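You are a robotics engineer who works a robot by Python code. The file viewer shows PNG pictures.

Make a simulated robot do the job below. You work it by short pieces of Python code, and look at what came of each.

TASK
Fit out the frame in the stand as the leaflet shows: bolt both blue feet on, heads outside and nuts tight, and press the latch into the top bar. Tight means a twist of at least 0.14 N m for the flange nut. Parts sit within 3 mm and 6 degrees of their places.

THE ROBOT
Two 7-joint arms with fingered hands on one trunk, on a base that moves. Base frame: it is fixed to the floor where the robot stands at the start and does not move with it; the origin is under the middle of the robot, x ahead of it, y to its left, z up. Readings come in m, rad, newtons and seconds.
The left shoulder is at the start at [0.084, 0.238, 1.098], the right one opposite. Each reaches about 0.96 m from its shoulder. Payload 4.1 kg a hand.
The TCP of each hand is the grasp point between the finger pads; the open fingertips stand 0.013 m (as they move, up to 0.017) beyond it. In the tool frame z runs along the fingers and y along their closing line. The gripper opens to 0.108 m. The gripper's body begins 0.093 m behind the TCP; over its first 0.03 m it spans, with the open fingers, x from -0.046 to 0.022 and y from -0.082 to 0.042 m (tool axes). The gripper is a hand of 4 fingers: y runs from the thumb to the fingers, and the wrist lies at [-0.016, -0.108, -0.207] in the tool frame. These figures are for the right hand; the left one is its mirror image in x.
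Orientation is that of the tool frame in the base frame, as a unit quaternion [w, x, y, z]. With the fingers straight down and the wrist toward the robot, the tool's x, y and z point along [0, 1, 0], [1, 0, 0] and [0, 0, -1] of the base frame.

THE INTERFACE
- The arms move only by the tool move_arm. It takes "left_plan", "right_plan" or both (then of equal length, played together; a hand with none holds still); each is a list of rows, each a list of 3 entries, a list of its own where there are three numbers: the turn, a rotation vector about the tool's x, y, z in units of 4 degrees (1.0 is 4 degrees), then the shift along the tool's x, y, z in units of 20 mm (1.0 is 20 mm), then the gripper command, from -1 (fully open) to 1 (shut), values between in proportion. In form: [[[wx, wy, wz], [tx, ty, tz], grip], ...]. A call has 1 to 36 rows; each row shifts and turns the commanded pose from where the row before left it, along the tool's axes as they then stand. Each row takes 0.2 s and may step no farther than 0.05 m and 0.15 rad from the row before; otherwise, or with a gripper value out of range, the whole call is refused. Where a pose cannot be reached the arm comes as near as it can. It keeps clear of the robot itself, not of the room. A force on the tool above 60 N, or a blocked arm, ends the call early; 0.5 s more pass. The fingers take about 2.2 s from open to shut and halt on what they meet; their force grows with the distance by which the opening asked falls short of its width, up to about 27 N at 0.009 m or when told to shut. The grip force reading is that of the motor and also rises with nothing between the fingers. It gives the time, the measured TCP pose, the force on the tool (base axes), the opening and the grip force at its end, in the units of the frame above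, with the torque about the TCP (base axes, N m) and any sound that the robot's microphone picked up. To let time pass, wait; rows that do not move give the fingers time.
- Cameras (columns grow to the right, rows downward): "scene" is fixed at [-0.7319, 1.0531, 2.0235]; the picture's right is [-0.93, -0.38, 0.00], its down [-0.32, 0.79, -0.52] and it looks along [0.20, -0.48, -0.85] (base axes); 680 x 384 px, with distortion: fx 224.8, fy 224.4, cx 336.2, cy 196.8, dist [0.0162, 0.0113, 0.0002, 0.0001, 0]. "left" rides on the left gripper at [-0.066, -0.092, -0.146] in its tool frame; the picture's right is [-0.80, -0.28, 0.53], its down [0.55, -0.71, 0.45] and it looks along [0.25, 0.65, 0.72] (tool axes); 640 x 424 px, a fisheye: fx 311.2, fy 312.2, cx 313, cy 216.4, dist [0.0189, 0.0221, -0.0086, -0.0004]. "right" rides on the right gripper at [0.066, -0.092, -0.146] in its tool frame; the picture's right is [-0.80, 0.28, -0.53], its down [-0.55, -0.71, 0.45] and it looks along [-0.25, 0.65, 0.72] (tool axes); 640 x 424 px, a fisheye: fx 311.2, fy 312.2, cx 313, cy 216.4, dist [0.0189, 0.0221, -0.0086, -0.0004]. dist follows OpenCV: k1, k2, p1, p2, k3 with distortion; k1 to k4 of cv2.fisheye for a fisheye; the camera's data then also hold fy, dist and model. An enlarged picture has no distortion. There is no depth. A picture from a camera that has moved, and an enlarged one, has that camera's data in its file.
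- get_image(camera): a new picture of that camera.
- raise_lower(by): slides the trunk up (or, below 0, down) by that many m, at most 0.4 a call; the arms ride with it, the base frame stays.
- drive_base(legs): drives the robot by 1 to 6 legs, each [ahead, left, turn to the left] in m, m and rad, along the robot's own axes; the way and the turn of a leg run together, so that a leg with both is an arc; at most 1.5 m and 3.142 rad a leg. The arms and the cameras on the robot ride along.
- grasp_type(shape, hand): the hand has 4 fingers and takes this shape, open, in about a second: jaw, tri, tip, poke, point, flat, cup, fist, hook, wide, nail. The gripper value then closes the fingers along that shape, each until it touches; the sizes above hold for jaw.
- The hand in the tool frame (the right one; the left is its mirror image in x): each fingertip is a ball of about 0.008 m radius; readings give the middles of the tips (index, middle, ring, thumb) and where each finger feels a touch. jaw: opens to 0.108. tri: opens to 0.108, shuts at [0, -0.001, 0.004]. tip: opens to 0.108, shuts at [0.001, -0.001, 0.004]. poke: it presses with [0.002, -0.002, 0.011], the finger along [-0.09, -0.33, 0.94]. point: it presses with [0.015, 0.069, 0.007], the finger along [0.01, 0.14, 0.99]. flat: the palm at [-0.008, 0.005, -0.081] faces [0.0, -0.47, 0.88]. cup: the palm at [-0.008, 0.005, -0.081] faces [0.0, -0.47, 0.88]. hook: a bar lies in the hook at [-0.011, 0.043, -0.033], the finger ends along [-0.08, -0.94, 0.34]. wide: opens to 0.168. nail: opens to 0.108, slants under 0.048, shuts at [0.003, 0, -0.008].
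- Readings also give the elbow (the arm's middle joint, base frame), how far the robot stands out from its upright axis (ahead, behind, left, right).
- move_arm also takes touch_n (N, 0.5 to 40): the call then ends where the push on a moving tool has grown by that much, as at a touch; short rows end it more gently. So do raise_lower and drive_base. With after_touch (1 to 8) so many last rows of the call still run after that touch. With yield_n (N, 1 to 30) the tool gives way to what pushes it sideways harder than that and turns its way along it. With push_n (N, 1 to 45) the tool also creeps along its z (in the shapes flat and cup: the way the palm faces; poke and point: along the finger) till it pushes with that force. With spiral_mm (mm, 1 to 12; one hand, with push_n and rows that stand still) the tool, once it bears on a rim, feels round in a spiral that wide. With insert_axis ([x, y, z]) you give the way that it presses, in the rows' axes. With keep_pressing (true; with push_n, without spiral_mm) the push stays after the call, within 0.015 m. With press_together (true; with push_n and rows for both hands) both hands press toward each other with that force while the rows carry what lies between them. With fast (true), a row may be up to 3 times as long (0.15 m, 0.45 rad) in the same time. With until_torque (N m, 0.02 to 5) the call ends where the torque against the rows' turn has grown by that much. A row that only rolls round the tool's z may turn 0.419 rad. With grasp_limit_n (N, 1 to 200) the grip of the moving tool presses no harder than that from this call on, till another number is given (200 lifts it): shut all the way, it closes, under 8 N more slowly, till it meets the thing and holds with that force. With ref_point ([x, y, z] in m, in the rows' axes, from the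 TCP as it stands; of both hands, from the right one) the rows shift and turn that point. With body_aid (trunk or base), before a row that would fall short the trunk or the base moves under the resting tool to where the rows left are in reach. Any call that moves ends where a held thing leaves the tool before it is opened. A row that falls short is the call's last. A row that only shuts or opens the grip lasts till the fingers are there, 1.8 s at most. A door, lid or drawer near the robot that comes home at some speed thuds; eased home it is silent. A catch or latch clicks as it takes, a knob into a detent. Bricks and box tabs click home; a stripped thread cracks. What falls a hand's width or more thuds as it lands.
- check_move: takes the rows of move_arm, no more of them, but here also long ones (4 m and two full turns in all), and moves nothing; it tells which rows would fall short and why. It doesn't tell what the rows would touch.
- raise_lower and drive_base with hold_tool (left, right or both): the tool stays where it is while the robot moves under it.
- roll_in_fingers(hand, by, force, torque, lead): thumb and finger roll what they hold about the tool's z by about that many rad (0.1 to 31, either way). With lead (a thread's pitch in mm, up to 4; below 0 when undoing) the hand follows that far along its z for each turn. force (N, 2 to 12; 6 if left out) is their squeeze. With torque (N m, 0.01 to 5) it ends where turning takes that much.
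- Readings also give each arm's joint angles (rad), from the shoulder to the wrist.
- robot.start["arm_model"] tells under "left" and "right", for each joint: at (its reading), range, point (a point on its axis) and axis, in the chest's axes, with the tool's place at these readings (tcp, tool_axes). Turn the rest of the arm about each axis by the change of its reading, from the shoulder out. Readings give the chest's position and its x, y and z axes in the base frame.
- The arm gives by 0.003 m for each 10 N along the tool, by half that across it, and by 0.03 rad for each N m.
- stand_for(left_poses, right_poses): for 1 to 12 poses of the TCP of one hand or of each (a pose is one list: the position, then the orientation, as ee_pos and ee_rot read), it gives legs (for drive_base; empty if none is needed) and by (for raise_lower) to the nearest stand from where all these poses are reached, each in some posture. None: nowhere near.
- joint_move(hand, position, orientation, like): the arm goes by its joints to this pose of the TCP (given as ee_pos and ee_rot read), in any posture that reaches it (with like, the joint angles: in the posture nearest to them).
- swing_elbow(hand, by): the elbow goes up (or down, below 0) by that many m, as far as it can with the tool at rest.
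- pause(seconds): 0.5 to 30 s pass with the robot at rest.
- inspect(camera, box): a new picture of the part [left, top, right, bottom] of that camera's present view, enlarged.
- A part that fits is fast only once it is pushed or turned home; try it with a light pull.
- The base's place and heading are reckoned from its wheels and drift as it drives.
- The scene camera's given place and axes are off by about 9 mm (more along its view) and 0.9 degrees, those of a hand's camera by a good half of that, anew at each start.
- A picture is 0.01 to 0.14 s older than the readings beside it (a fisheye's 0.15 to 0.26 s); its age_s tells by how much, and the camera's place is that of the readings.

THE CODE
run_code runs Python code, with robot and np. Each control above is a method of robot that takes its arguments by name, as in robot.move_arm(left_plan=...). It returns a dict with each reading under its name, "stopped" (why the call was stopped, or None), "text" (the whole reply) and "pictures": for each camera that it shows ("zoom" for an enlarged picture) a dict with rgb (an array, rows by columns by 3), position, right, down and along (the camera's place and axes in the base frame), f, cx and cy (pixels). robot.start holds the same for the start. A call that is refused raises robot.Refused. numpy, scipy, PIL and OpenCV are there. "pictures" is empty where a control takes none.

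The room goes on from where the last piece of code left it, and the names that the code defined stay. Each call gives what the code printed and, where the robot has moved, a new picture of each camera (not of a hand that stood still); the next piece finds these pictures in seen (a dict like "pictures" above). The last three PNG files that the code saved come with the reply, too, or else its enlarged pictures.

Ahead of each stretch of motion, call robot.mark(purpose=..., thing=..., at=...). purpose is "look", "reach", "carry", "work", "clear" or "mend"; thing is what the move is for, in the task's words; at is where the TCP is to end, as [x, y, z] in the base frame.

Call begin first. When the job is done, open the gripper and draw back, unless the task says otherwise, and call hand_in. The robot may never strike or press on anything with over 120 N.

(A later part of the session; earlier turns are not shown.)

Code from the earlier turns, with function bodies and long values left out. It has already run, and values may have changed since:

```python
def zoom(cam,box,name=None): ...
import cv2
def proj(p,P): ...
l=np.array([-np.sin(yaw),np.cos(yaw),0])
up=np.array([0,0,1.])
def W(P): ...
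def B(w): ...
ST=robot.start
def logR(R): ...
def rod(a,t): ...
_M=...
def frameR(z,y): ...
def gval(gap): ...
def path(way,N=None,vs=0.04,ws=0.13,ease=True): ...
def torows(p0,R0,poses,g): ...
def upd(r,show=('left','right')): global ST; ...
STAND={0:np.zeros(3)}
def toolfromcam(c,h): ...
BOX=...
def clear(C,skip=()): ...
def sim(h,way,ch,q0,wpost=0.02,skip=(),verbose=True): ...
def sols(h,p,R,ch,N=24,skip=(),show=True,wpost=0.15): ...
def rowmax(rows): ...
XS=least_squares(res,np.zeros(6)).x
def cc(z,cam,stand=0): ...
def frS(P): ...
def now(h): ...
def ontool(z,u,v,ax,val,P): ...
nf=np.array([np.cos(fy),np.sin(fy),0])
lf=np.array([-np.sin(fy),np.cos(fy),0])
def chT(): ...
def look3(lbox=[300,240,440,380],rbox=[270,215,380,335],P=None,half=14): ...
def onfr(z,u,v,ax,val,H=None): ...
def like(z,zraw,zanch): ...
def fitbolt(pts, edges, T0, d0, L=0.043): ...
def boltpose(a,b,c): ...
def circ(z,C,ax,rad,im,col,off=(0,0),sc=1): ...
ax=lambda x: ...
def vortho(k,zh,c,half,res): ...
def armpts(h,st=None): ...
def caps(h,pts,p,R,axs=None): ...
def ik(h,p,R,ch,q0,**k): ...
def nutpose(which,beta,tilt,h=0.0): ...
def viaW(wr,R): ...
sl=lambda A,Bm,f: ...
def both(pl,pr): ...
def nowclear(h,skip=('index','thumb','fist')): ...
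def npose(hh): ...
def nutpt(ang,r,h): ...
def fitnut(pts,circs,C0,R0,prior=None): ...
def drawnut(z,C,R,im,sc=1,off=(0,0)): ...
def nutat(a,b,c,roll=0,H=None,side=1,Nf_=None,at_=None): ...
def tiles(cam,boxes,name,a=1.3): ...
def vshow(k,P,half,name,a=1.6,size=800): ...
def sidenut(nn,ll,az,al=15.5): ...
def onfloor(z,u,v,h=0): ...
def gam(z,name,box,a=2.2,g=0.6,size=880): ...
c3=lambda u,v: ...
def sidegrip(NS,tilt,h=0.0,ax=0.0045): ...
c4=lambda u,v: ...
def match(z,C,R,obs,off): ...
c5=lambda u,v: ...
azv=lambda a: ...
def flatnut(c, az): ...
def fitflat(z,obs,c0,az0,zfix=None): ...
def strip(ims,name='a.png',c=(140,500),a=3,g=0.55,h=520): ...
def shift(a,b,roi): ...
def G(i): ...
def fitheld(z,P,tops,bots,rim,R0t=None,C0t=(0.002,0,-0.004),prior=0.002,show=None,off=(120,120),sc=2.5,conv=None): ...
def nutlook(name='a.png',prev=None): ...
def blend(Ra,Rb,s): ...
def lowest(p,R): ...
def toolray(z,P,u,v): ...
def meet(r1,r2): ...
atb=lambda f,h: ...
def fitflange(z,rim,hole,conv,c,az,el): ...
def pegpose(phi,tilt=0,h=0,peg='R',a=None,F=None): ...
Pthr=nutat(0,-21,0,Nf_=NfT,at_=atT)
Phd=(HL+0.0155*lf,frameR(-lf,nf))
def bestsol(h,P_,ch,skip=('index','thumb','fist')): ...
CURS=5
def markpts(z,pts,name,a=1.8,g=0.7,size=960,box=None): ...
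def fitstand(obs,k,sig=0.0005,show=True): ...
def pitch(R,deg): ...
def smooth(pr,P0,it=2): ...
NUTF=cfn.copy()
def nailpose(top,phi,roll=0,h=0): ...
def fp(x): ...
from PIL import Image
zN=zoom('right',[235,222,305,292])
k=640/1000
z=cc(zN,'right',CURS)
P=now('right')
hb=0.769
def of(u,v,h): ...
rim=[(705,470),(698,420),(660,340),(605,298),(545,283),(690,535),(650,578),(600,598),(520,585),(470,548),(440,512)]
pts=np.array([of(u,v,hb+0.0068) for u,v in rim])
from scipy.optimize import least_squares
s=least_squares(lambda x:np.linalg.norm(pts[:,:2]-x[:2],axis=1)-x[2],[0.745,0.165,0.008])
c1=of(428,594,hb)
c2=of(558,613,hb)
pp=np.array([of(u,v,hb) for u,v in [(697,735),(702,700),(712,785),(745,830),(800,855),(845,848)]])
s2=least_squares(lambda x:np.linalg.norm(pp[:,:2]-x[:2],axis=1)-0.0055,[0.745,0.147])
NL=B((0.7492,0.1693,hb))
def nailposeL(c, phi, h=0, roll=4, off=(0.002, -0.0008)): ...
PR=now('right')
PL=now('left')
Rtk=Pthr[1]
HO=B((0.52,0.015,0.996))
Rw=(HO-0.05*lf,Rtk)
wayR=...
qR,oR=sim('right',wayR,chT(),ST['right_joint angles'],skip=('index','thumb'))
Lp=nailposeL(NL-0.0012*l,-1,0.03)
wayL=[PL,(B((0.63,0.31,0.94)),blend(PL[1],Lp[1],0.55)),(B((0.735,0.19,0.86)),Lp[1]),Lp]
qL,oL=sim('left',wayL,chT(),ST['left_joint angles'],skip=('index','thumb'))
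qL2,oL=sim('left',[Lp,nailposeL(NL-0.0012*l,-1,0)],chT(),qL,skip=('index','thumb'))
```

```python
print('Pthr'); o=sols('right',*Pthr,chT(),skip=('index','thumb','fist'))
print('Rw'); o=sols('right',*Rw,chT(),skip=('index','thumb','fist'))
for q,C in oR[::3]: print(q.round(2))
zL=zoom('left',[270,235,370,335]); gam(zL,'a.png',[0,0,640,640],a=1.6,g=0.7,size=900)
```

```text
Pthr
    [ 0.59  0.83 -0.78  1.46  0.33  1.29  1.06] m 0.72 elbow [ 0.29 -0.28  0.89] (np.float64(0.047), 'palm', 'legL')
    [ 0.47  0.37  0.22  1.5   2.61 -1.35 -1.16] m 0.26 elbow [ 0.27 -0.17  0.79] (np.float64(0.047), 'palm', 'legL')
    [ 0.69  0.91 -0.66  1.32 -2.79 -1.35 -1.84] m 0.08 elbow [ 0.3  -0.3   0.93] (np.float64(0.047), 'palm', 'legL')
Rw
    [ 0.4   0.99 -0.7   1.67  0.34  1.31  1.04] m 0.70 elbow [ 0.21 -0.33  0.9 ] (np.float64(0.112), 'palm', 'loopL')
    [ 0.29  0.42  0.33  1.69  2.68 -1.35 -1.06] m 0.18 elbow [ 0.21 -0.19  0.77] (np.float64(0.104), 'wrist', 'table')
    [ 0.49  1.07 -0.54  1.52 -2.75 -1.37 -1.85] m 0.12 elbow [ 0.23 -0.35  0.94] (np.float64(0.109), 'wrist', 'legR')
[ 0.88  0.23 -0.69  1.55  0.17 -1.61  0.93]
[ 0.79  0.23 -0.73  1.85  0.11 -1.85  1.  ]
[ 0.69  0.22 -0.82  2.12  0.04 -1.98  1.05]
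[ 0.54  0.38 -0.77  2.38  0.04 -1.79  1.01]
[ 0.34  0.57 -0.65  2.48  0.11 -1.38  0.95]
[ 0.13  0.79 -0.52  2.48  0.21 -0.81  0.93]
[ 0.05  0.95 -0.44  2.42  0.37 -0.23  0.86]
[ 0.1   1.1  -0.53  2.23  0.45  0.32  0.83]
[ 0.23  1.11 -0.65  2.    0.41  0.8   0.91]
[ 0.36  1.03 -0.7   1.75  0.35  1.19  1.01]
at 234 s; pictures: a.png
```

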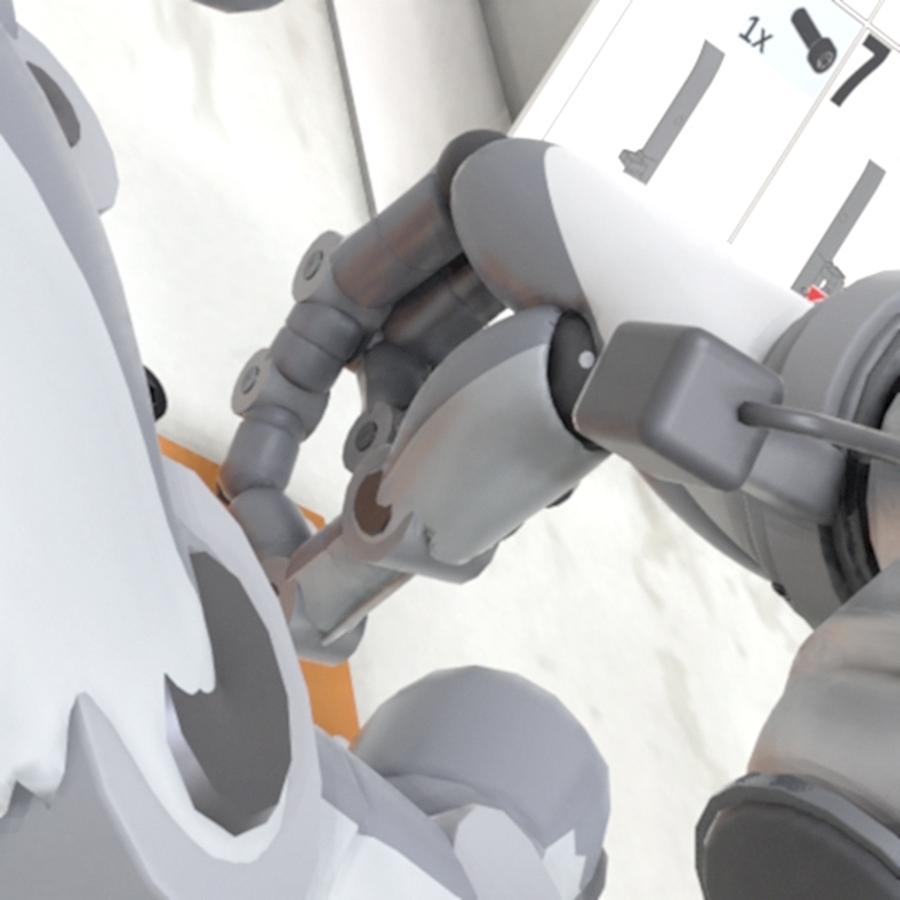

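```python
z=cc(zL,'left',CURS); k=640/900
tips=np.array(ST['right_fingertips'])
pp=proj(z,[PR[0]+PR[1]@t for t in tips])/k; print(pp)
for nm,(u,v),x in [('idxDIP',(251,383),0.012),('idxPIP',(314,265),0.015),('midDIP',(367,437),-0.002),('midDIP low',(347,462),-0.002),('idx tip',(268,525),0.003),('midPIP',(372,365),-0.002),('thumb IP',(372,503),0.010)]:
    print(nm,(ontool(z,u*k,v*k,0,x,PR)*1000).round(1))
print(W(z['position']), PR[1].T@(z['position']-PR[0]))
```

```text
[[255.384  474.4559]
 [451.6296 439.8628]
 [545.8738 464.8141]
 [268.0032 527.7654]]
idxDIP [ 12.   20.6 -15.9]
idxPIP [ 15.   35.8 -39. ]
midDIP [ -2.    2.5 -34.9]
midDIP low [ -2.   -0.2 -28.8]
idx tip [  3.   -7.5 -10.4]
midPIP [ -2.   19.2 -37.6]
thumb IP [ 10.  -25.9 -46.6]
[0.4197 0.4911 1.0874] [ 0.3114 -0.3299 -0.335 ]
at 234 s; pictures: none, as the robot has not moved
```

```python
print(ST['trunk travel left (down, up)'],ST['stands out'],ST['robot x, y, heading'],W(NUTF) if len(np.shape(NUTF))==1 else NUTF)
c=chT(); print(W(c[0]))
NF0=B((0.699,0.127,0.0))
for dz in (-0.4,-0.45,-0.5):
  for phi in (0,-20,-40,-60):
    ch=(c[0]+dz*up,c[1])
    print(dz,phi,bestsol('left',nailposeL(NF0,phi),ch))
```

```text
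[-0.597, 0.343] [0.791, 0.289, 0.579, 0.344] [-0.0675, 0.1903, 0.254] [0.6993 0.1265 0.0081]
[0.0067 0.2067 1.0894]
-0.4 0 None
-0.4 -20 None
-0.4 -40 None
-0.4 -60 None
-0.45 0 None
-0.45 -20 (np.float64(0.26), [0.8, -0.1, -1.0, 0.4, 0.1, -0.4, 1.0], [0.33, 0.33, 0.37], 0.025)
-0.45 -40 (np.float64(0.32), [0.9, -0.1, -1.3, 0.4, 1.1, -0.3, 0.1], [0.37, 0.33, 0.4], 0.047)
-0.45 -60 None
-0.5 0 None
-0.5 -20 (np.float64(0.46), [1.2, 0.1, -2.0, 0.6, -2.1, 0.3, -1.9], [0.44, 0.36, 0.44], 0.025)
-0.5 -40 (np.float64(0.48), [0.8, 0.1, -1.1, 0.8, 0.6, -0.5, 0.3], [0.36, 0.41, 0.32], 0.047)
-0.5 -60 (np.float64(0.37), [0.9, -0.0, -0.7, 0.6, 1.1, -0.7, -0.7], [0.38, 0.36, 0.35], 0.045)
at 234 s; pictures: none, as the robot has not moved
```

```python
z1=zoom('left',[60,280,380,424]); Image.fromarray((np.clip(z1['rgb']/255*1.8,0,1)**0.7*255).astype(np.uint8)).resize((z1['rgb'].shape[1]*2,z1['rgb'].shape[0]*2)).save('a.png')
z2=zoom('scene',[110,130,290,250]); Image.fromarray((np.clip(z2['rgb']/255*1.5,0,1)**0.7*255).astype(np.uint8)).resize((z2['rgb'].shape[1]*2,z2['rgb'].shape[0]*2)).save('b.png')
z3=zoom('left',[120,395,160,424]); print(z3['rgb'].shape); Image.fromarray((np.clip(z3['rgb']/255*2.5,0,1)**0.6*255).astype(np.uint8)).save('c.png')
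```

```text
(640, 640, 3)
at 234 s; pictures: a.png, b.png, c.png
```

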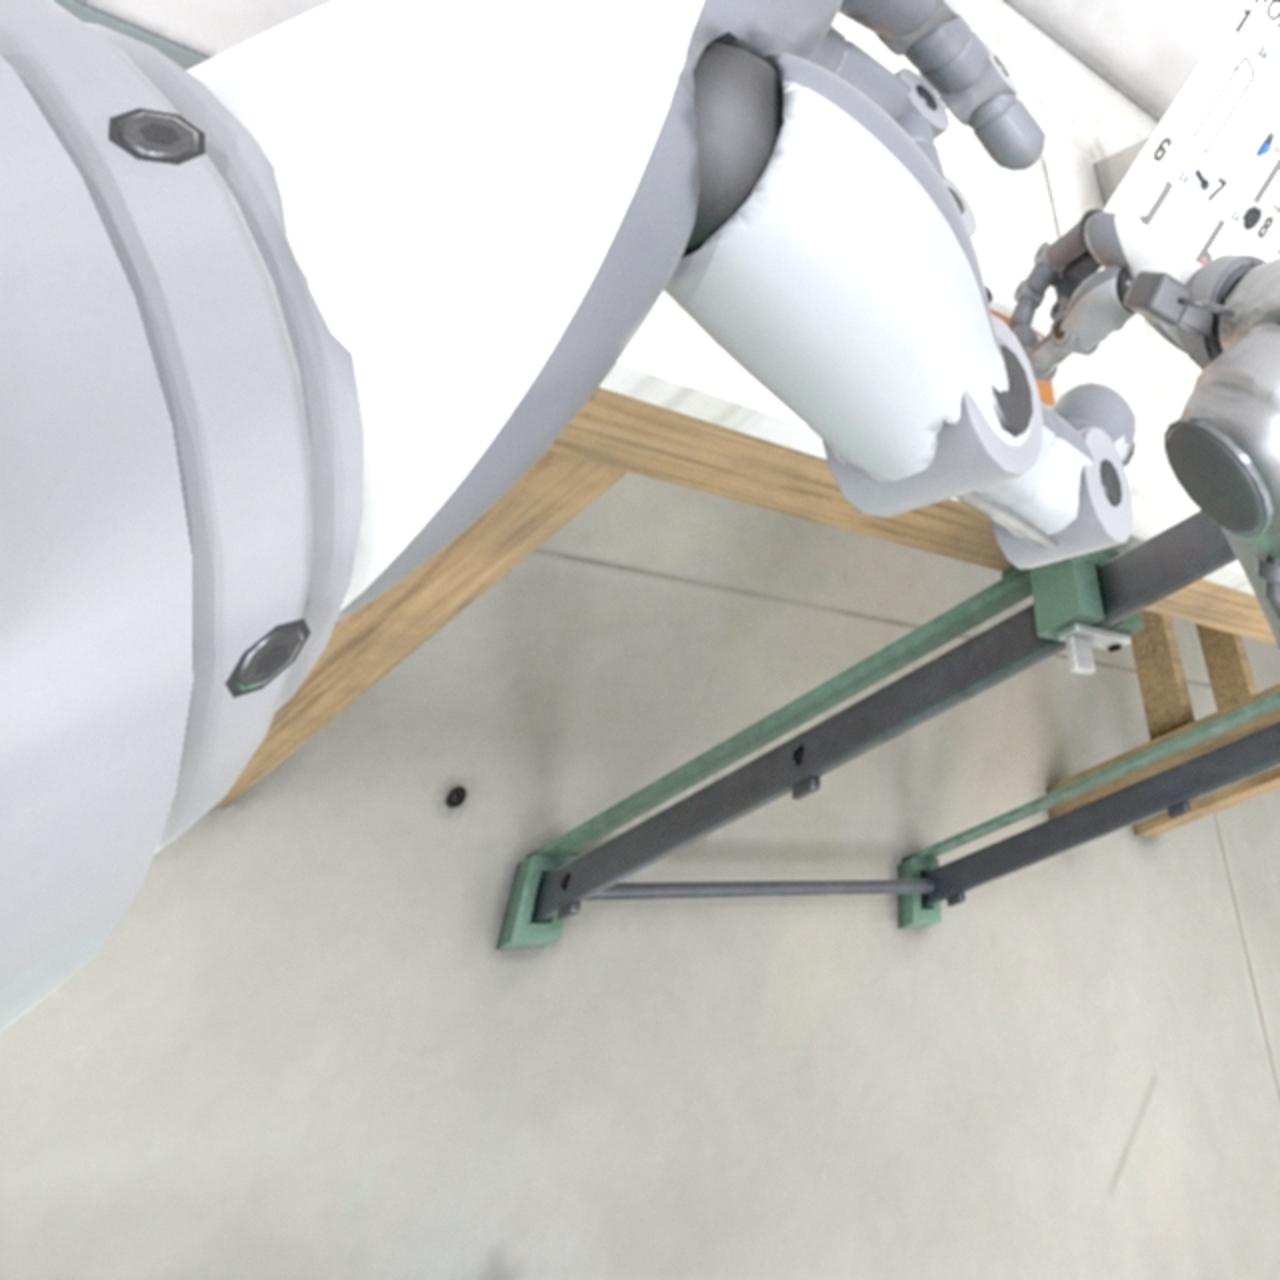

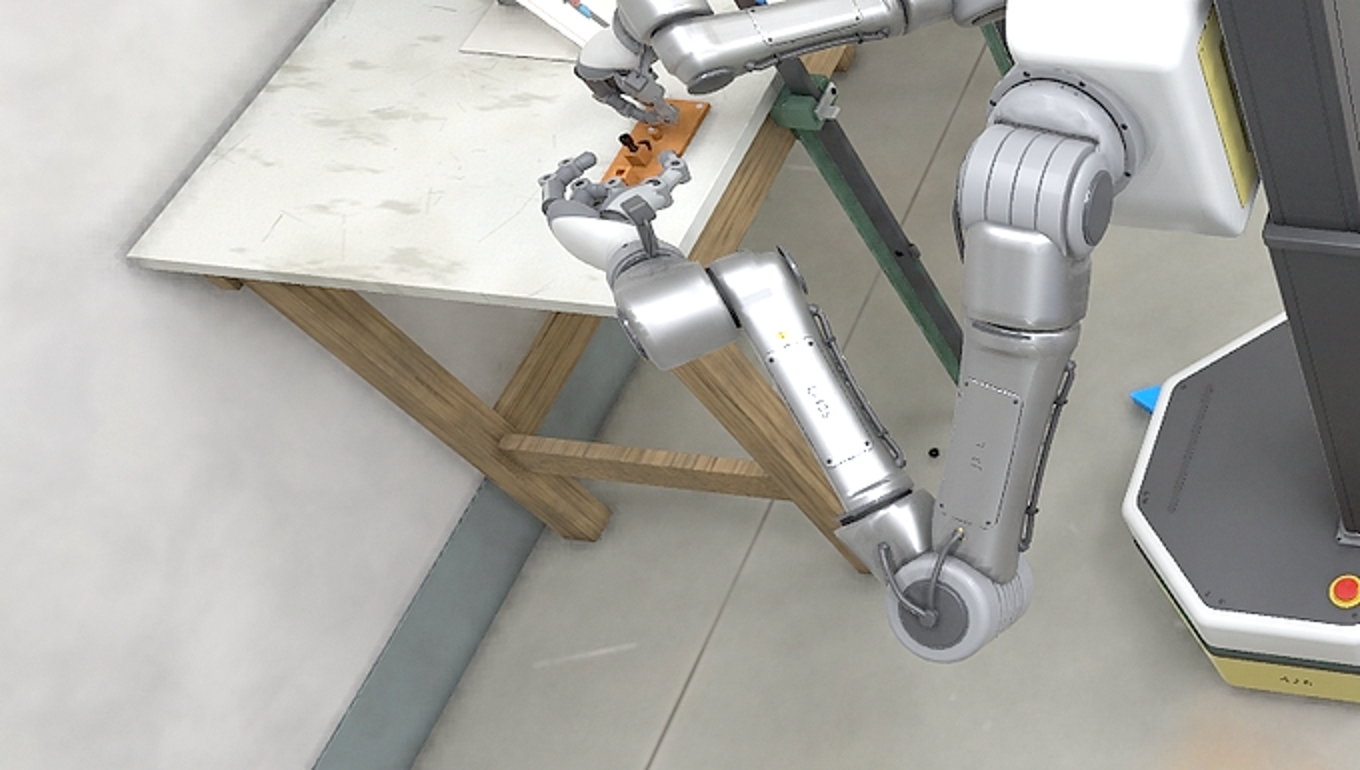

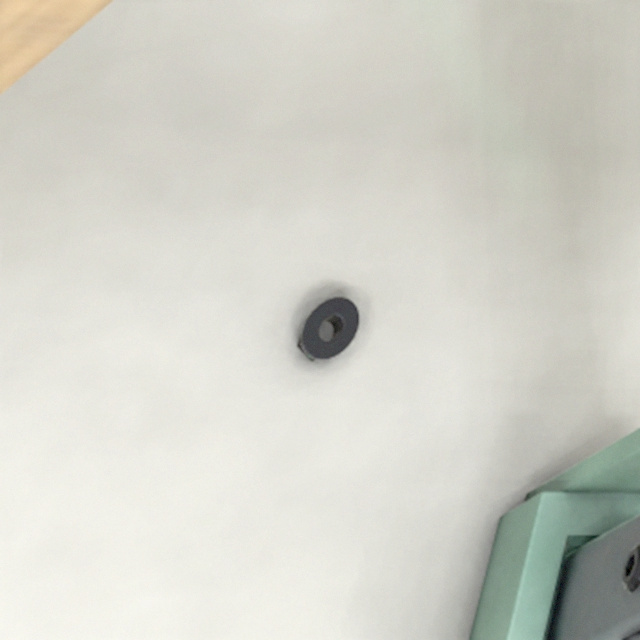

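```python
BOX['tleg0']=([0.685,0.29,0],[0.745,0.352,0.7])
c=chT()
Rgv=frameR(-lf,nf)
for dz in (-0.1,-0.05,0):
    ch=(c[0]+dz*up,c[1])
    print(dz,'thr',bestsol('right',Pthr,ch)); print('   hd',bestsol('left',Phd,ch)); print('   hoR',bestsol('right',(HO,Rtk),ch)); print('   hoL',bestsol('left',(HO,Rgv),ch))
Rw=(B((0.48,-0.06,1.06)),Rtk)
R1=rod(l,np.radians(-12))@PR[1]; R2=rod(up,np.radians(22))@rod(l,np.radians(-38))@PR[1]
wayR=[PR,(B((0.738,0.150,0.815)),PR[1]),(B((0.68,0.166,0.85)),R1),(B((0.57,0.15,0.91)),R2),(B((0.50,0.05,0.99)),blend(R2,Rtk,0.55)),Rw]
qR,oR=sim('right',wayR,chT(),ST['right_joint angles'],skip=('index','thumb'))
for q,C in oR[::3]: print(q.round(2),clear(C,('index','thumb')))
```

```text
-0.1 thr (np.float64(0.92), [0.6, 0.8, -0.6, 1.6, 0.2, 1.1, 1.3], [0.29, -0.28, 0.79], 0.043)
   hd (np.float64(0.48), [1.5, 0.8, -1.6, 2.0, -0.6, -0.6, -2.5], [0.45, 0.6, 1.04], 0.042)
   hoR (np.float64(0.65), [0.4, 0.9, -0.5, 1.9, 0.3, 1.0, 1.2], [0.23, -0.31, 0.78], 0.066)
   hoL (np.float64(0.3), [0.8, 0.2, -0.8, 2.2, 0.1, -1.0, 2.2], [0.37, 0.45, 0.73], 0.02)
-0.05 thr (np.float64(0.83), [0.6, 0.8, -0.7, 1.5, 0.3, 1.2, 1.2], [0.29, -0.28, 0.84], 0.047)
   hd (np.float64(0.49), [1.4, 0.8, -1.6, 1.9, -0.7, -0.6, -2.5], [0.45, 0.6, 1.04], 0.042)
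   hoR (np.float64(0.73), [0.4, 0.8, -0.5, 1.8, 0.2, 1.1, 1.2], [0.22, -0.3, 0.8], 0.066)
   hoL (np.float64(0.34), [0.7, 0.2, -0.9, 2.2, 0.0, -0.9, 2.2], [0.34, 0.46, 0.75], 0.02)
0 thr (np.float64(0.73), [0.6, 0.8, -0.7, 1.4, 0.3, 1.3, 1.1], [0.28, -0.27, 0.87], 0.047)
   hd (np.float64(0.48), [1.3, 0.7, -1.5, 1.9, -0.8, -0.6, -2.5], [0.44, 0.6, 1.04], 0.042)
   hoR (np.float64(0.82), [0.4, 0.8, -0.6, 1.7, 0.2, 1.2, 1.1], [0.22, -0.29, 0.84], 0.066)
   hoL (np.float64(0.39), [0.5, 0.1, -0.9, 2.1, -0.0, -0.8, 2.0], [0.29, 0.45, 0.77], 0.02)
right err 0.000 margin 0.09 q [ 0.24  0.95 -0.36  1.83  0.21  1.17  1.28] elbow [ 0.17 -0.34  0.87] (np.float64(0.022), 'fist', 'footL', [0.55, 0.12, 0.93])
[ 0.88  0.23 -0.69  1.55  0.17 -1.61  0.93] (np.float64(0.025), 'fore', 'footL')
[ 0.75  0.28 -0.8   1.92 -0.08 -1.67  1.02] (np.float64(0.045), 'w2', 'headL')
[ 0.61  0.41 -0.85  2.2  -0.21 -1.49  1.  ] (np.float64(0.032), 'palm', 'headL')
[ 0.46  0.57 -0.85  2.38 -0.31 -1.18  1.  ] (np.float64(0.032), 'fist', 'footL')
[ 0.27  0.77 -0.67  2.42 -0.23 -0.67  1.08] (np.float64(0.025), 'fist', 'footL')
[ 0.11  0.86 -0.47  2.35 -0.13 -0.13  1.13] (np.float64(0.045), 'fist', 'footL')
[ 0.06  0.91 -0.36  2.21  0.    0.36  1.15] (np.float64(0.068), 'fist', 'loopL')
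[ 0.12  0.95 -0.34  2.02  0.12  0.8   1.2 ] (np.float64(0.099), 'fist', 'loopL')
[ 0.24  0.95 -0.36  1.83  0.21  1.17  1.28] (np.float64(0.125), 'fist', 'cL')
at 234 s; pictures: none, as the robot has not moved
```

```python
Ld=nailposeL(NF0,-30)[1]
wayL=[PL,(B((0.55,0.36,0.86)),blend(PL[1],Ld,0.45)),(B((0.55,0.28,0.68)),Ld),(B((0.57,0.21,0.56)),Ld)]
qL,oL=sim('left',wayL,chT(),ST['left_joint angles'])
N=24
pr=smooth(path(wayR,N),PR); pl=smooth(path(wayL,N),PL)
print(both(pl,pr))
rr=torows(*PR,pr,1.0); rl=torows(*PL,pl,[gval(x) for x in np.linspace(0.06,0.03,N)])
print(rowmax(rr),rowmax(rl))
ck=robot.check_move(left_plan=rl,right_plan=rr); print(ck['text'][:600])
ch=(c[0]-0.4*up,c[1]); 
print('lowering clear',min(clear({k:(a-d*up,b-d*up,r) for k,(a,b,r) in C.items()})[0] for d in np.linspace(0,0.4,11) for C in (oL[-1][1],oR[-1][1])))
```

```text
left err 0.000 margin 0.06 q [ 0.49  0.46 -1.13  1.68  0.14 -0.91  0.91] elbow [0.28 0.57 0.79] (np.float64(0.041), 'palm', 'table', [0.57, 0.21, 0.56])
(np.float64(0.109), 'index', 'cam', 2)
(np.float64(0.10698226493501362), np.float64(0.028522354038369085)) (np.float64(0.08371011650818497), np.float64(0.02573895035438537))
every row is in reach
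left fingertips at the last pose, as now bent (base frame): [[0.515, 0.339, 0.564], [0.474, 0.362, 0.61], [0.475, 0.38, 0.617], [0.442, 0.358, 0.561]]
right fingertips at the last pose, as now bent (base frame): [[0.463, 0.055, 1.066], [0.487, 0.016, 1.05], [0.506, 0.013, 1.046], [0.465, 0.055, 1.053]]
lowering clear 0.041
at 234 s; pictures: scene
```

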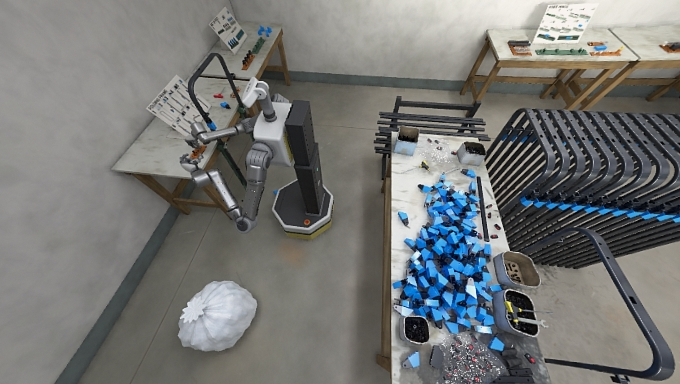

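```python
gR=[1.0]*14+list(np.linspace(0.8,-1,10))
rr=torows(*PR,pr,gR)
robot.mark(purpose="mend",thing="flange nut on the floor",at=[float(x) for x in NF0+0.005*up])
r=upd(robot.move_arm(left_plan=rl,right_plan=rr))
print(nowclear('left',()),nowclear('right',()))
if r['stopped'] is None:
    r=upd(robot.raise_lower(by=-0.4))
print(ST['chest position'])
```

```text
t 240.2 stopped: None
left W [0.5495 0.2162 0.5606] F(W) [ 0.5567 -0.2451  0.1   ] T(W) [ 0.0291 -0.0074 -0.01  ] gap 0.0289 gf 0.1 elbowW [0.2349 0.5617 0.7742] q [0.44, 0.426, -1.056, 1.693, 0.126, -0.935, 0.834]
right W [ 0.4647 -0.0532  1.0599] F(W) [-0.4389 -0.5073  0.4   ] T(W) [ 0.0144 -0.0243  0.04  ] gap 0.1008 gf 0.0 elbowW [ 0.1624 -0.3407  0.8802] q [0.237, 0.967, -0.368, 1.847, 0.229, 1.173, 1.262]
  > left joints allow a turn about the tool's z of: [0.873, -1.222]
  > right joints allow a turn about the tool's z of: [2.443, -5.411]
(np.float64(0.04), 'palm', 'table') (np.float64(0.125), 'fist', 'cL')
t 245.8 stopped: None
left W [0.5491 0.2177 0.1618] F(W) [ 0.2166 -0.3648  0.9   ] T(W) [ 0.0291 -0.0074  0.03  ] gap 0.0289 gf 0.0 elbowW [0.2366 0.5616 0.3748] q [0.443, 0.426, -1.059, 1.688, 0.126, -0.932, 0.84]
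right W [ 0.4646 -0.054   0.6616] F(W) [-0.0266 -0.5092  0.    ] T(W) [ 0.0171  0.0266 -0.01  ] gap 0.1014 gf 0.0 elbowW [ 0.1641 -0.3397  0.4819] q [0.241, 0.963, -0.368, 1.845, 0.225, 1.171, 1.264]
[-0.0652, 0.1912, 0.6906]
at 246 s; pictures: scene, right, left
```

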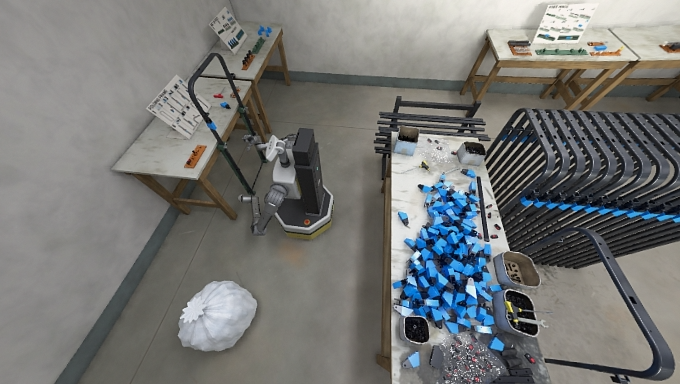

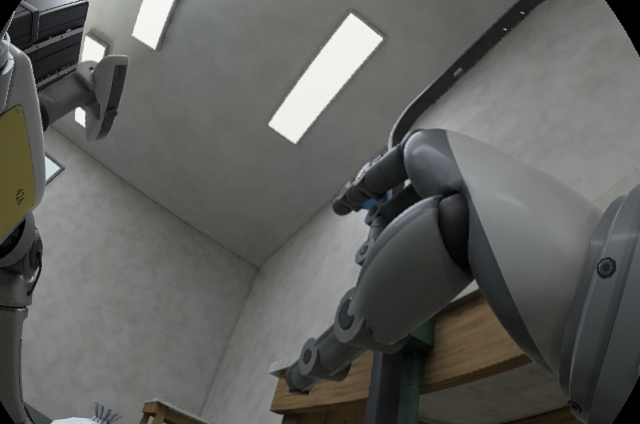

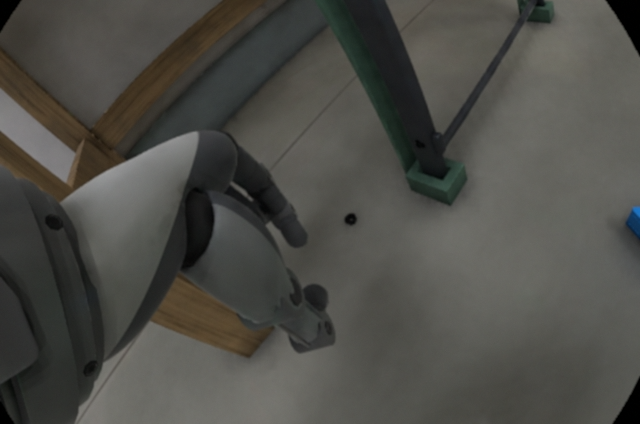

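```python
zF1=zoom('left',[335,203,367,235]); print(zF1['f'])
gam(zF1,'a.png',[160,160,480,480],a=3.0,g=0.55,size=960)
```

```text
2387.5
at 248 s; pictures: a.png
```

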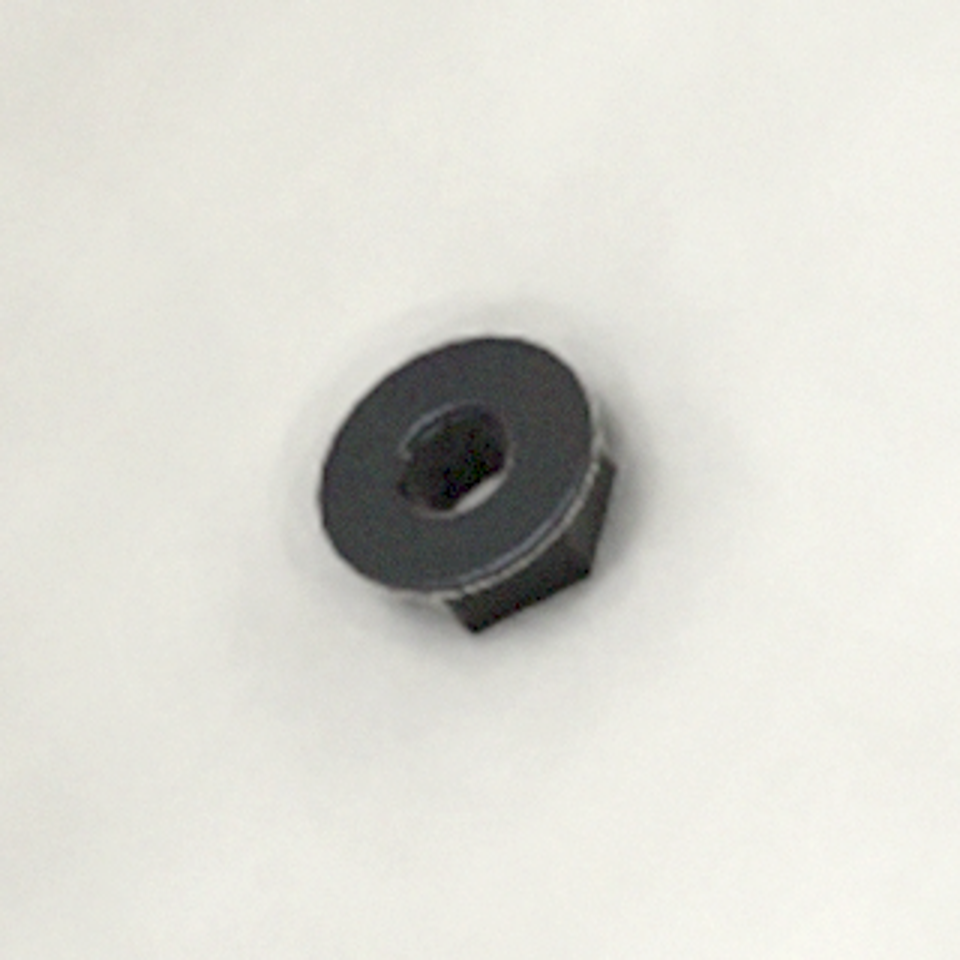

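```python
z=cc(zF1,'left',CURS); cv=lambda u,v:(160+u/3,160+v/3)
hole=onfloor(z,*cv(455,460),0.0068); print(hole)
for u,v in [(473,633),(589,573),(616,466)]:
    p=onfloor(z,*cv(u,v),0); d=p-hole; print(p,np.degrees(np.arctan2(d[1],d[0])),np.hypot(d[0],d[1]))
for u,v in [(320,495),(350,410),(420,355),(500,335),(565,365),(592,430),(560,515),(500,567),(420,590),(350,565)]:
    p=onfloor(z,*cv(u,v),0.0068); print(round(np.linalg.norm(p-hole),4),end=' ')
c=chT()
for phi in (-10,-25,-40,-55):
    for dz in (-0.06,-0.08,-0.1):
        print(phi,dz,bestsol('left',nailposeL(B((hole[0],hole[1],0)),phi),(c[0]+dz*up,c[1])))
```

```text
[0.702  0.1245 0.0068]
[0.6988 0.131  0.    ] 115.6833300087372 0.007268384324530904
[0.6949 0.1247 0.    ] 177.73779998765662 0.0070800371491107315
[0.6981 0.1184 0.    ] -122.67313573806925 0.007161322152652243
0.0083 0.0084 0.0082 0.0084 0.0081 0.0083 0.0084 0.0085 0.0085 0.0084 -10 -0.06 None
-10 -0.08 None
-10 -0.1 None
-25 -0.06 (np.float64(0.28), [0.8, -0.1, -1.0, 0.4, 0.2, -0.4, 0.7], [0.34, 0.33, 0.36], 0.032)
-25 -0.08 (np.float64(0.38), [0.8, -0.0, -1.1, 0.7, 0.2, -0.5, 0.8], [0.34, 0.37, 0.34], 0.032)
-25 -0.1 (np.float64(0.39), [0.7, -0.0, -0.9, 0.8, 0.2, -0.6, 0.7], [0.34, 0.38, 0.31], 0.032)
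-40 -0.06 (np.float64(0.32), [0.9, -0.1, -1.2, 0.4, 1.0, -0.3, 0.0], [0.36, 0.34, 0.39], 0.026)
-40 -0.08 (np.float64(0.47), [0.9, 0.1, -1.4, 0.7, 0.8, -0.3, 0.5], [0.38, 0.39, 0.37], 0.027)
-40 -0.1 (np.float64(0.46), [0.8, 0.1, -1.1, 0.8, 0.6, -0.5, 0.3], [0.36, 0.4, 0.33], 0.026)
-55 -0.06 None
-55 -0.08 None
-55 -0.1 (np.float64(0.18), [1.2, 0.1, -2.4, 0.6, 0.8, 0.3, 1.3], [0.42, 0.37, 0.41], 0.007)
at 248 s; pictures: none, as the robot has not moved
```

```python
zS=zoom('left',[360,80,490,210]); gam(zS,'a.png',[0,0,640,640],a=2.2,g=0.6,size=960)
z=cc(zS,'left',CURS)
im=np.array(Image.open('a.png'))
def line(P,col): 
    p=proj(z,[B(x) for x in P])*1.5; cv2.polylines(im,[p.round().astype(np.int32)],False,col,1,cv2.LINE_AA)
import cv2
for nn,ll in ((0.607,0.0335),(0.647,0.0335),(0.607,0.0175)): line([(nn,ll,0.0),(nn,ll,0.25)],(255,0,0))
for h in (0.1,0.15,0.2): line([(0.607,0.0175,h),(0.607,0.0335,h),(0.68,0.0335,h)],(255,255,0))
Image.fromarray(im).save('a.png')
```

```text
at 250 s; pictures: a.png
```

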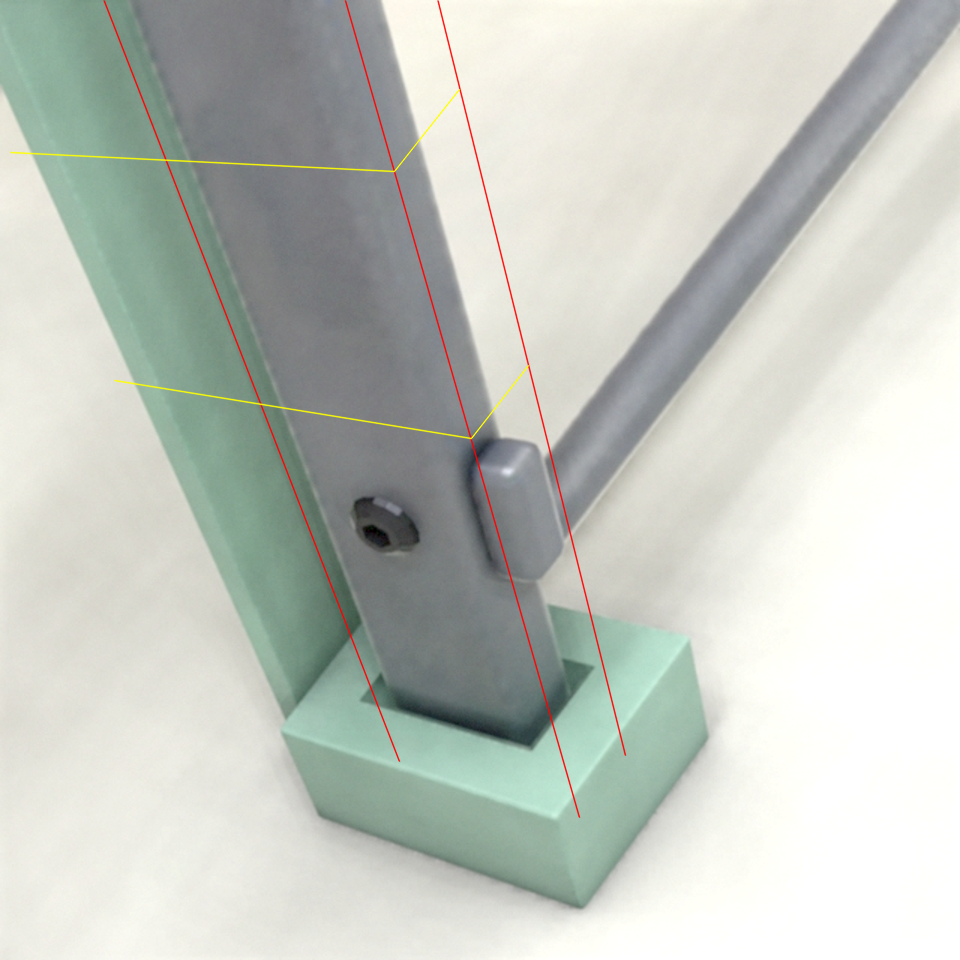

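```python
BOX['standL']=([0.60,0.0,0],[0.68,0.042,0.7])
NF0=B((hole[0],hole[1],0))
c=chT(); PL=now('left'); ch=(c[0]-0.08*up,c[1]); PLd=(PL[0]-0.08*up,PL[1])
Lp=nailposeL(NF0,-8,0.02)
wayL=[PLd,(B((0.66,0.15,0.06)),blend(PL[1],Lp[1],0.7)),Lp]
qL,oL=sim('left',wayL+[nailposeL(NF0,-8,0.0)],ch,ST['left_joint angles'],skip=('index','thumb','fist'))
print({k:clear({k:v})[::2] for k,v in oL[-1][1].items()})
```

```text
left err 0.000 margin 0.30 q [ 0.73 -0.1  -0.98  0.58 -0.1  -0.61  1.24] elbow [0.33 0.34 0.33] (np.float64(0.016), 'cam', 'standL', [0.7, 0.13, 0.0])
{'upper': (np.float64(0.272), 'floor'), 'elbow': (np.float64(0.201), 'floor'), 'fore': (np.float64(0.084), 'standL'), 'wrist': (np.float64(0.075), 'standL'), 'w2': (np.float64(0.075), 'standL'), 'palm': (np.float64(0.047), 'floor'), 'fist': (np.float64(0.029), 'floor'), 'thumb': (np.float64(0.01), 'floor'), 'index': (np.float64(0.011), 'floor'), 'cam': (np.float64(0.016), 'standL')}
at 252 s; pictures: none, as the robot has not moved
```

```python
r=upd(robot.raise_lower(by=-0.08),show=())
PL=now('left')
wayL=[PL,(B((0.66,0.15,0.06)),blend(PL[1],Lp[1],0.7)),Lp]
pl=smooth(path(wayL,9),PL)
r=upd(robot.move_arm(left_plan=torows(*PL,pl,gval(0.028))),show=('left',))
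print(ST['left_fingertips'],ST['chest position'])
boxL=[276,245,326,295]
zF2=zoom('left',[270,235,350,315]); gam(zF2,'a.png',[0,0,640,640],a=3.0,g=0.55,size=960)
PL=now('left'); print(W(PL[0]))
```

```text
t 255.5 stopped: None
t 258.0 stopped: None
left W [0.6833 0.137  0.0211] F(W) [-0.6308 -0.0456 -0.4   ] T(W) [ 0.0266 -0.0171  0.    ] gap 0.0273 gf 0.1 elbowW [0.3055 0.3725 0.3244] q [0.707, -0.037, -1.0, 0.756, -0.059, -0.723, 1.21]
  > left joints allow a turn about the tool's z of: [0.698, -0.524]
[[-0.001, 0.0219, -0.0072], [0.0093, -0.0037, -0.0518], [0.0269, -0.007, -0.0585], [0.0002, -0.0216, -0.0086]] [-0.0648, 0.1893, 0.611]
[0.7029 0.126  0.0204]
at 259 s; pictures: scene, right, left, a.png
```

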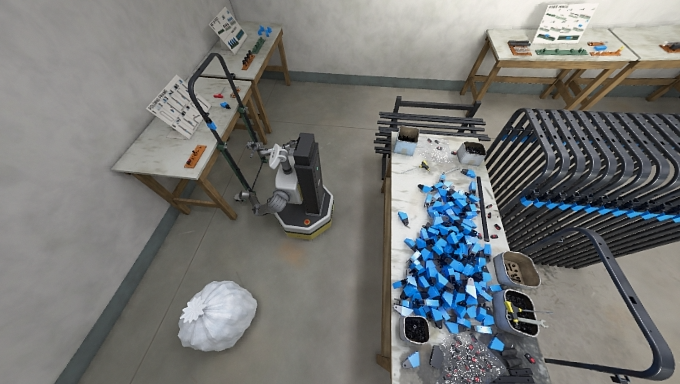

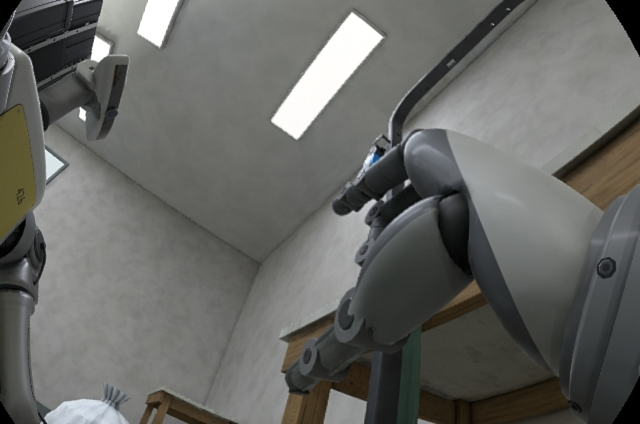

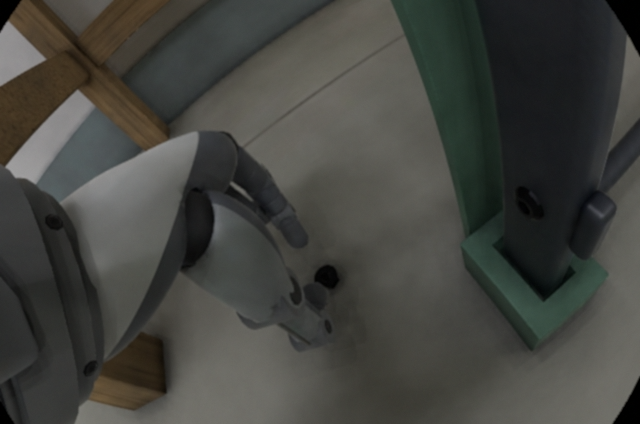

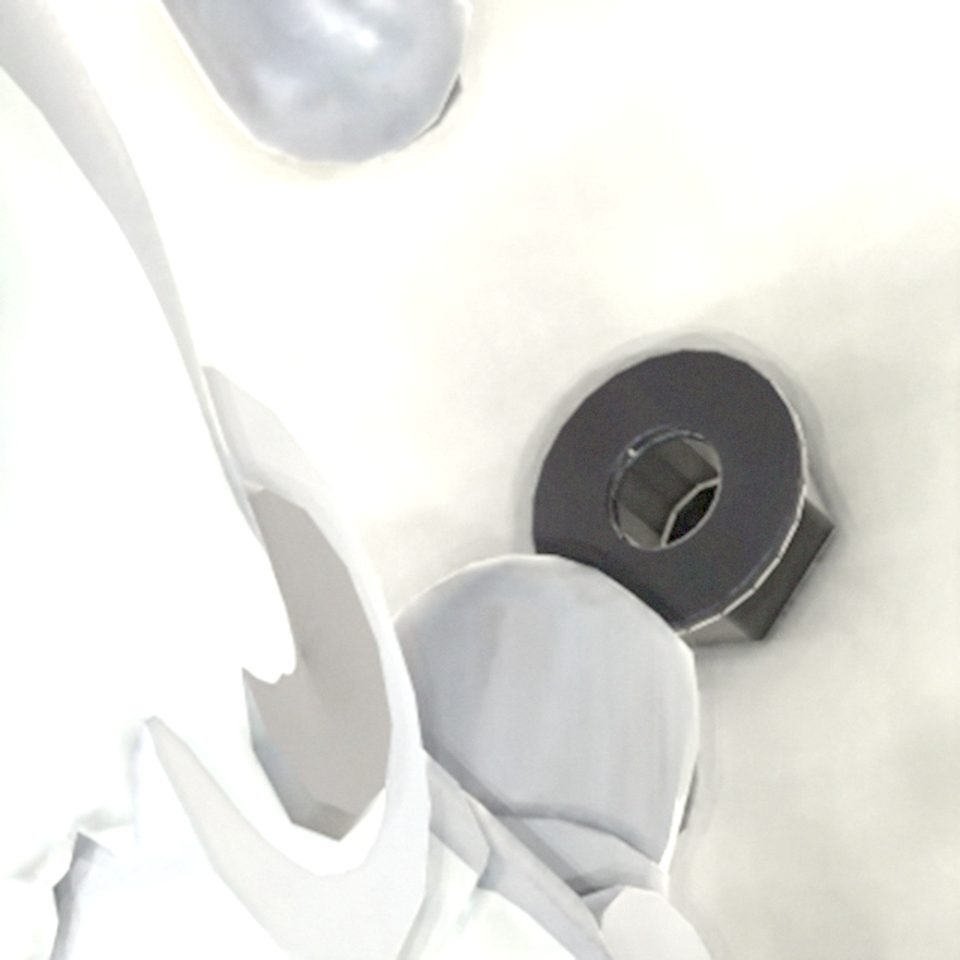

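```python
z=cc(zF2,'left',CURS); k=2/3
# tool pose from this very picture (rigid with the camera)
def toolof(zraw,h):
    c=robot.get_image(camera=h)['pictures'][h]
    pc,Rc=toolfromcam(c,h); return frS((pc,Rc)),c
PT,c_=toolof(zF2,'left'); print(W(PT[0]),W(PL[0]),np.linalg.norm(c_['position']-zF2['position']))
print(proj(z,[PT[0]+PT[1]@np.array(t) for t in ST['left_fingertips']])*1.5)
for h0 in (0.0,):
    hole=onfloor(z,665*k,489*k,0.0068+h0); print(hole)
    for u,v in [(762,639),(835,526)]:
        p=onfloor(z,u*k,v*k,h0); d=p-hole; print(p,np.degrees(np.arctan2(d[1],d[0])),np.hypot(d[0],d[1]))
    print([round(np.linalg.norm(onfloor(z,u*k,v*k,0.0068+h0)-hole),4) for u,v in [(533,515),(560,430),(640,360),(715,352),(790,410),(805,480),(770,565),(700,622)]])
im=np.array(Image.open('a.png'))
for t in (ST['left_fingertips'][0],ST['left_fingertips'][3]):
    C=PT[0]+PT[1]@np.array(t); circ(z,C,(C-z['position'])/np.linalg.norm(C-z['position']),0.008,im,(255,0,0),(0,0),1.5)
Image.fromarray(im).save('a.png')
print('nut in tool',PT[1].T@(B(hole)-PT[0]))
```

```text
[0.703  0.1263 0.0201] [0.7029 0.126  0.0204] 0.0003741657386773752
[[ 331.7866   43.0097]
 [-293.3034  205.9496]
 [-701.5487  424.9915]
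 [ 523.3138  728.2772]]
[0.7022 0.123  0.0068]
[0.695  0.1235 0.    ] 176.37510301719743 0.007190534770399456
[0.6984 0.1168 0.    ] -121.40430104028476 0.007288199733785847
[np.float64(0.0084), np.float64(0.0085), np.float64(0.0086), np.float64(0.0084), np.float64(0.0084), np.float64(0.0087), np.float64(0.0087), np.float64(0.0086)]
nut in tool [-0.0024 -0.0013  0.0134]
at 261 s; pictures: a.png
```

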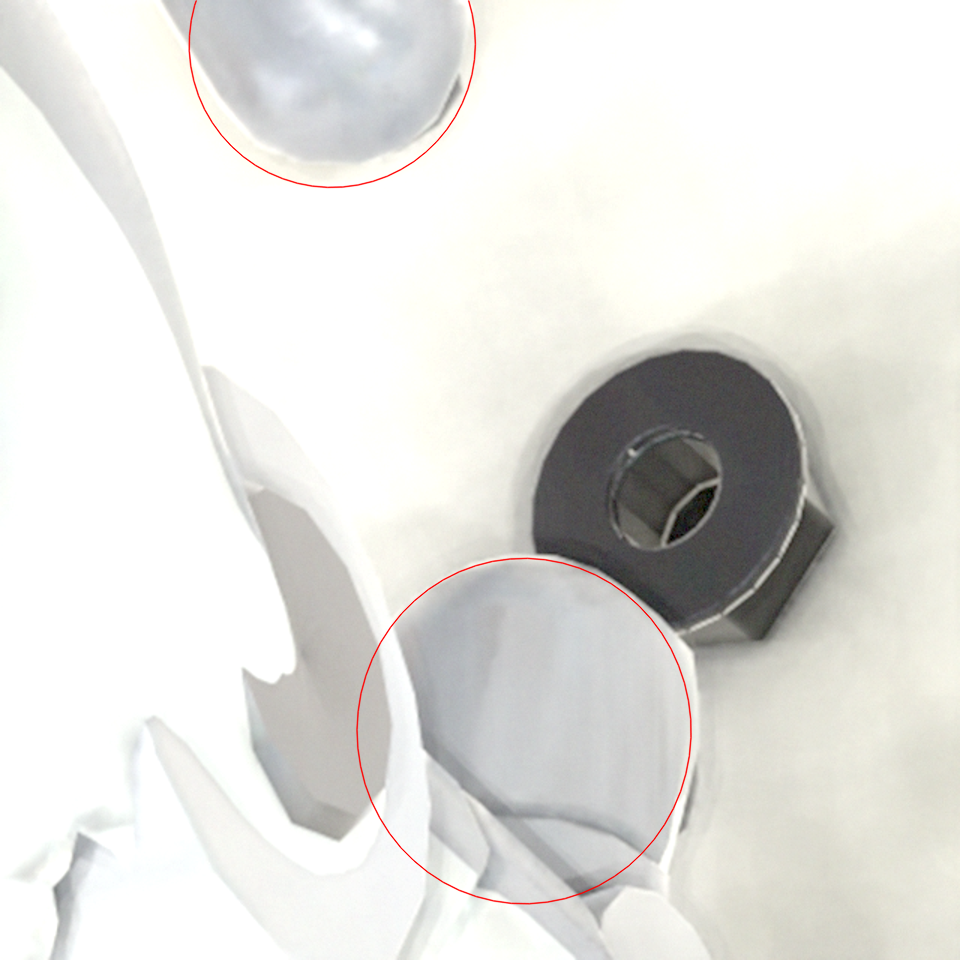

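```python
NF0=B((hole[0],hole[1],0))
Rg=nailposeL(NF0,-5)[1]
pg=NF0+0.0068*up-Rg@np.array([-0.0018,-0.0003,-0.006])
print(W(pg),W(nailposeL(NF0,-5)[0]))
poses=[(pg+h*up,Rg) for h in (0.012,0.006,0.003,0.001,-0.001,-0.003,-0.005)]
r=upd(robot.move_arm(left_plan=torows(*PT,poses,gval(0.028)),touch_n=2.5),show=('left',))
zF3=zoom('left',[270,235,350,315]); gam(zF3,'a.png',[0,0,640,640],a=3.0,g=0.55,size=960)
PT,c_=toolof(zF3,'left'); print(W(PT[0]),ST['left_fingertips'])
```

```text
[0.703  0.1243 0.0007] [0.7031 0.125  0.0007]
t 264.6 stopped: stopped in row 6 (left hand): the force on the tool changed by as much as was asked; the commanded pose now lies on the row's line, as far along as the tool got
left W [0.6839 0.1349 0.0013] F(W) [ 0.2907 -0.0741  0.9   ] T(W) [-0.0169  0.0146  0.01  ] gap 0.0273 gf 0.1 elbowW [0.3161 0.3588 0.3362] q [0.756, -0.063, -1.143, 0.621, -0.052, -0.675, 1.405]
  > left_touch: [-, -, -, [-0.0054, -0.0181, 0.0012]]
  > left joints allow a turn about the tool's z of: [0.698, -0.349]
  > stopped in row 6 (left hand): the force on the tool changed by as much as was asked; the commanded pose now lies on the row's line, as far along as the tool got
[0.7043 0.1239 0.0015] [[-0.001, 0.0219, -0.0072], [0.0093, -0.0037, -0.0518], [0.0269, -0.007, -0.0585], [-0.0001, -0.0219, -0.0093]]
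at 265 s; pictures: scene, left, a.png
```

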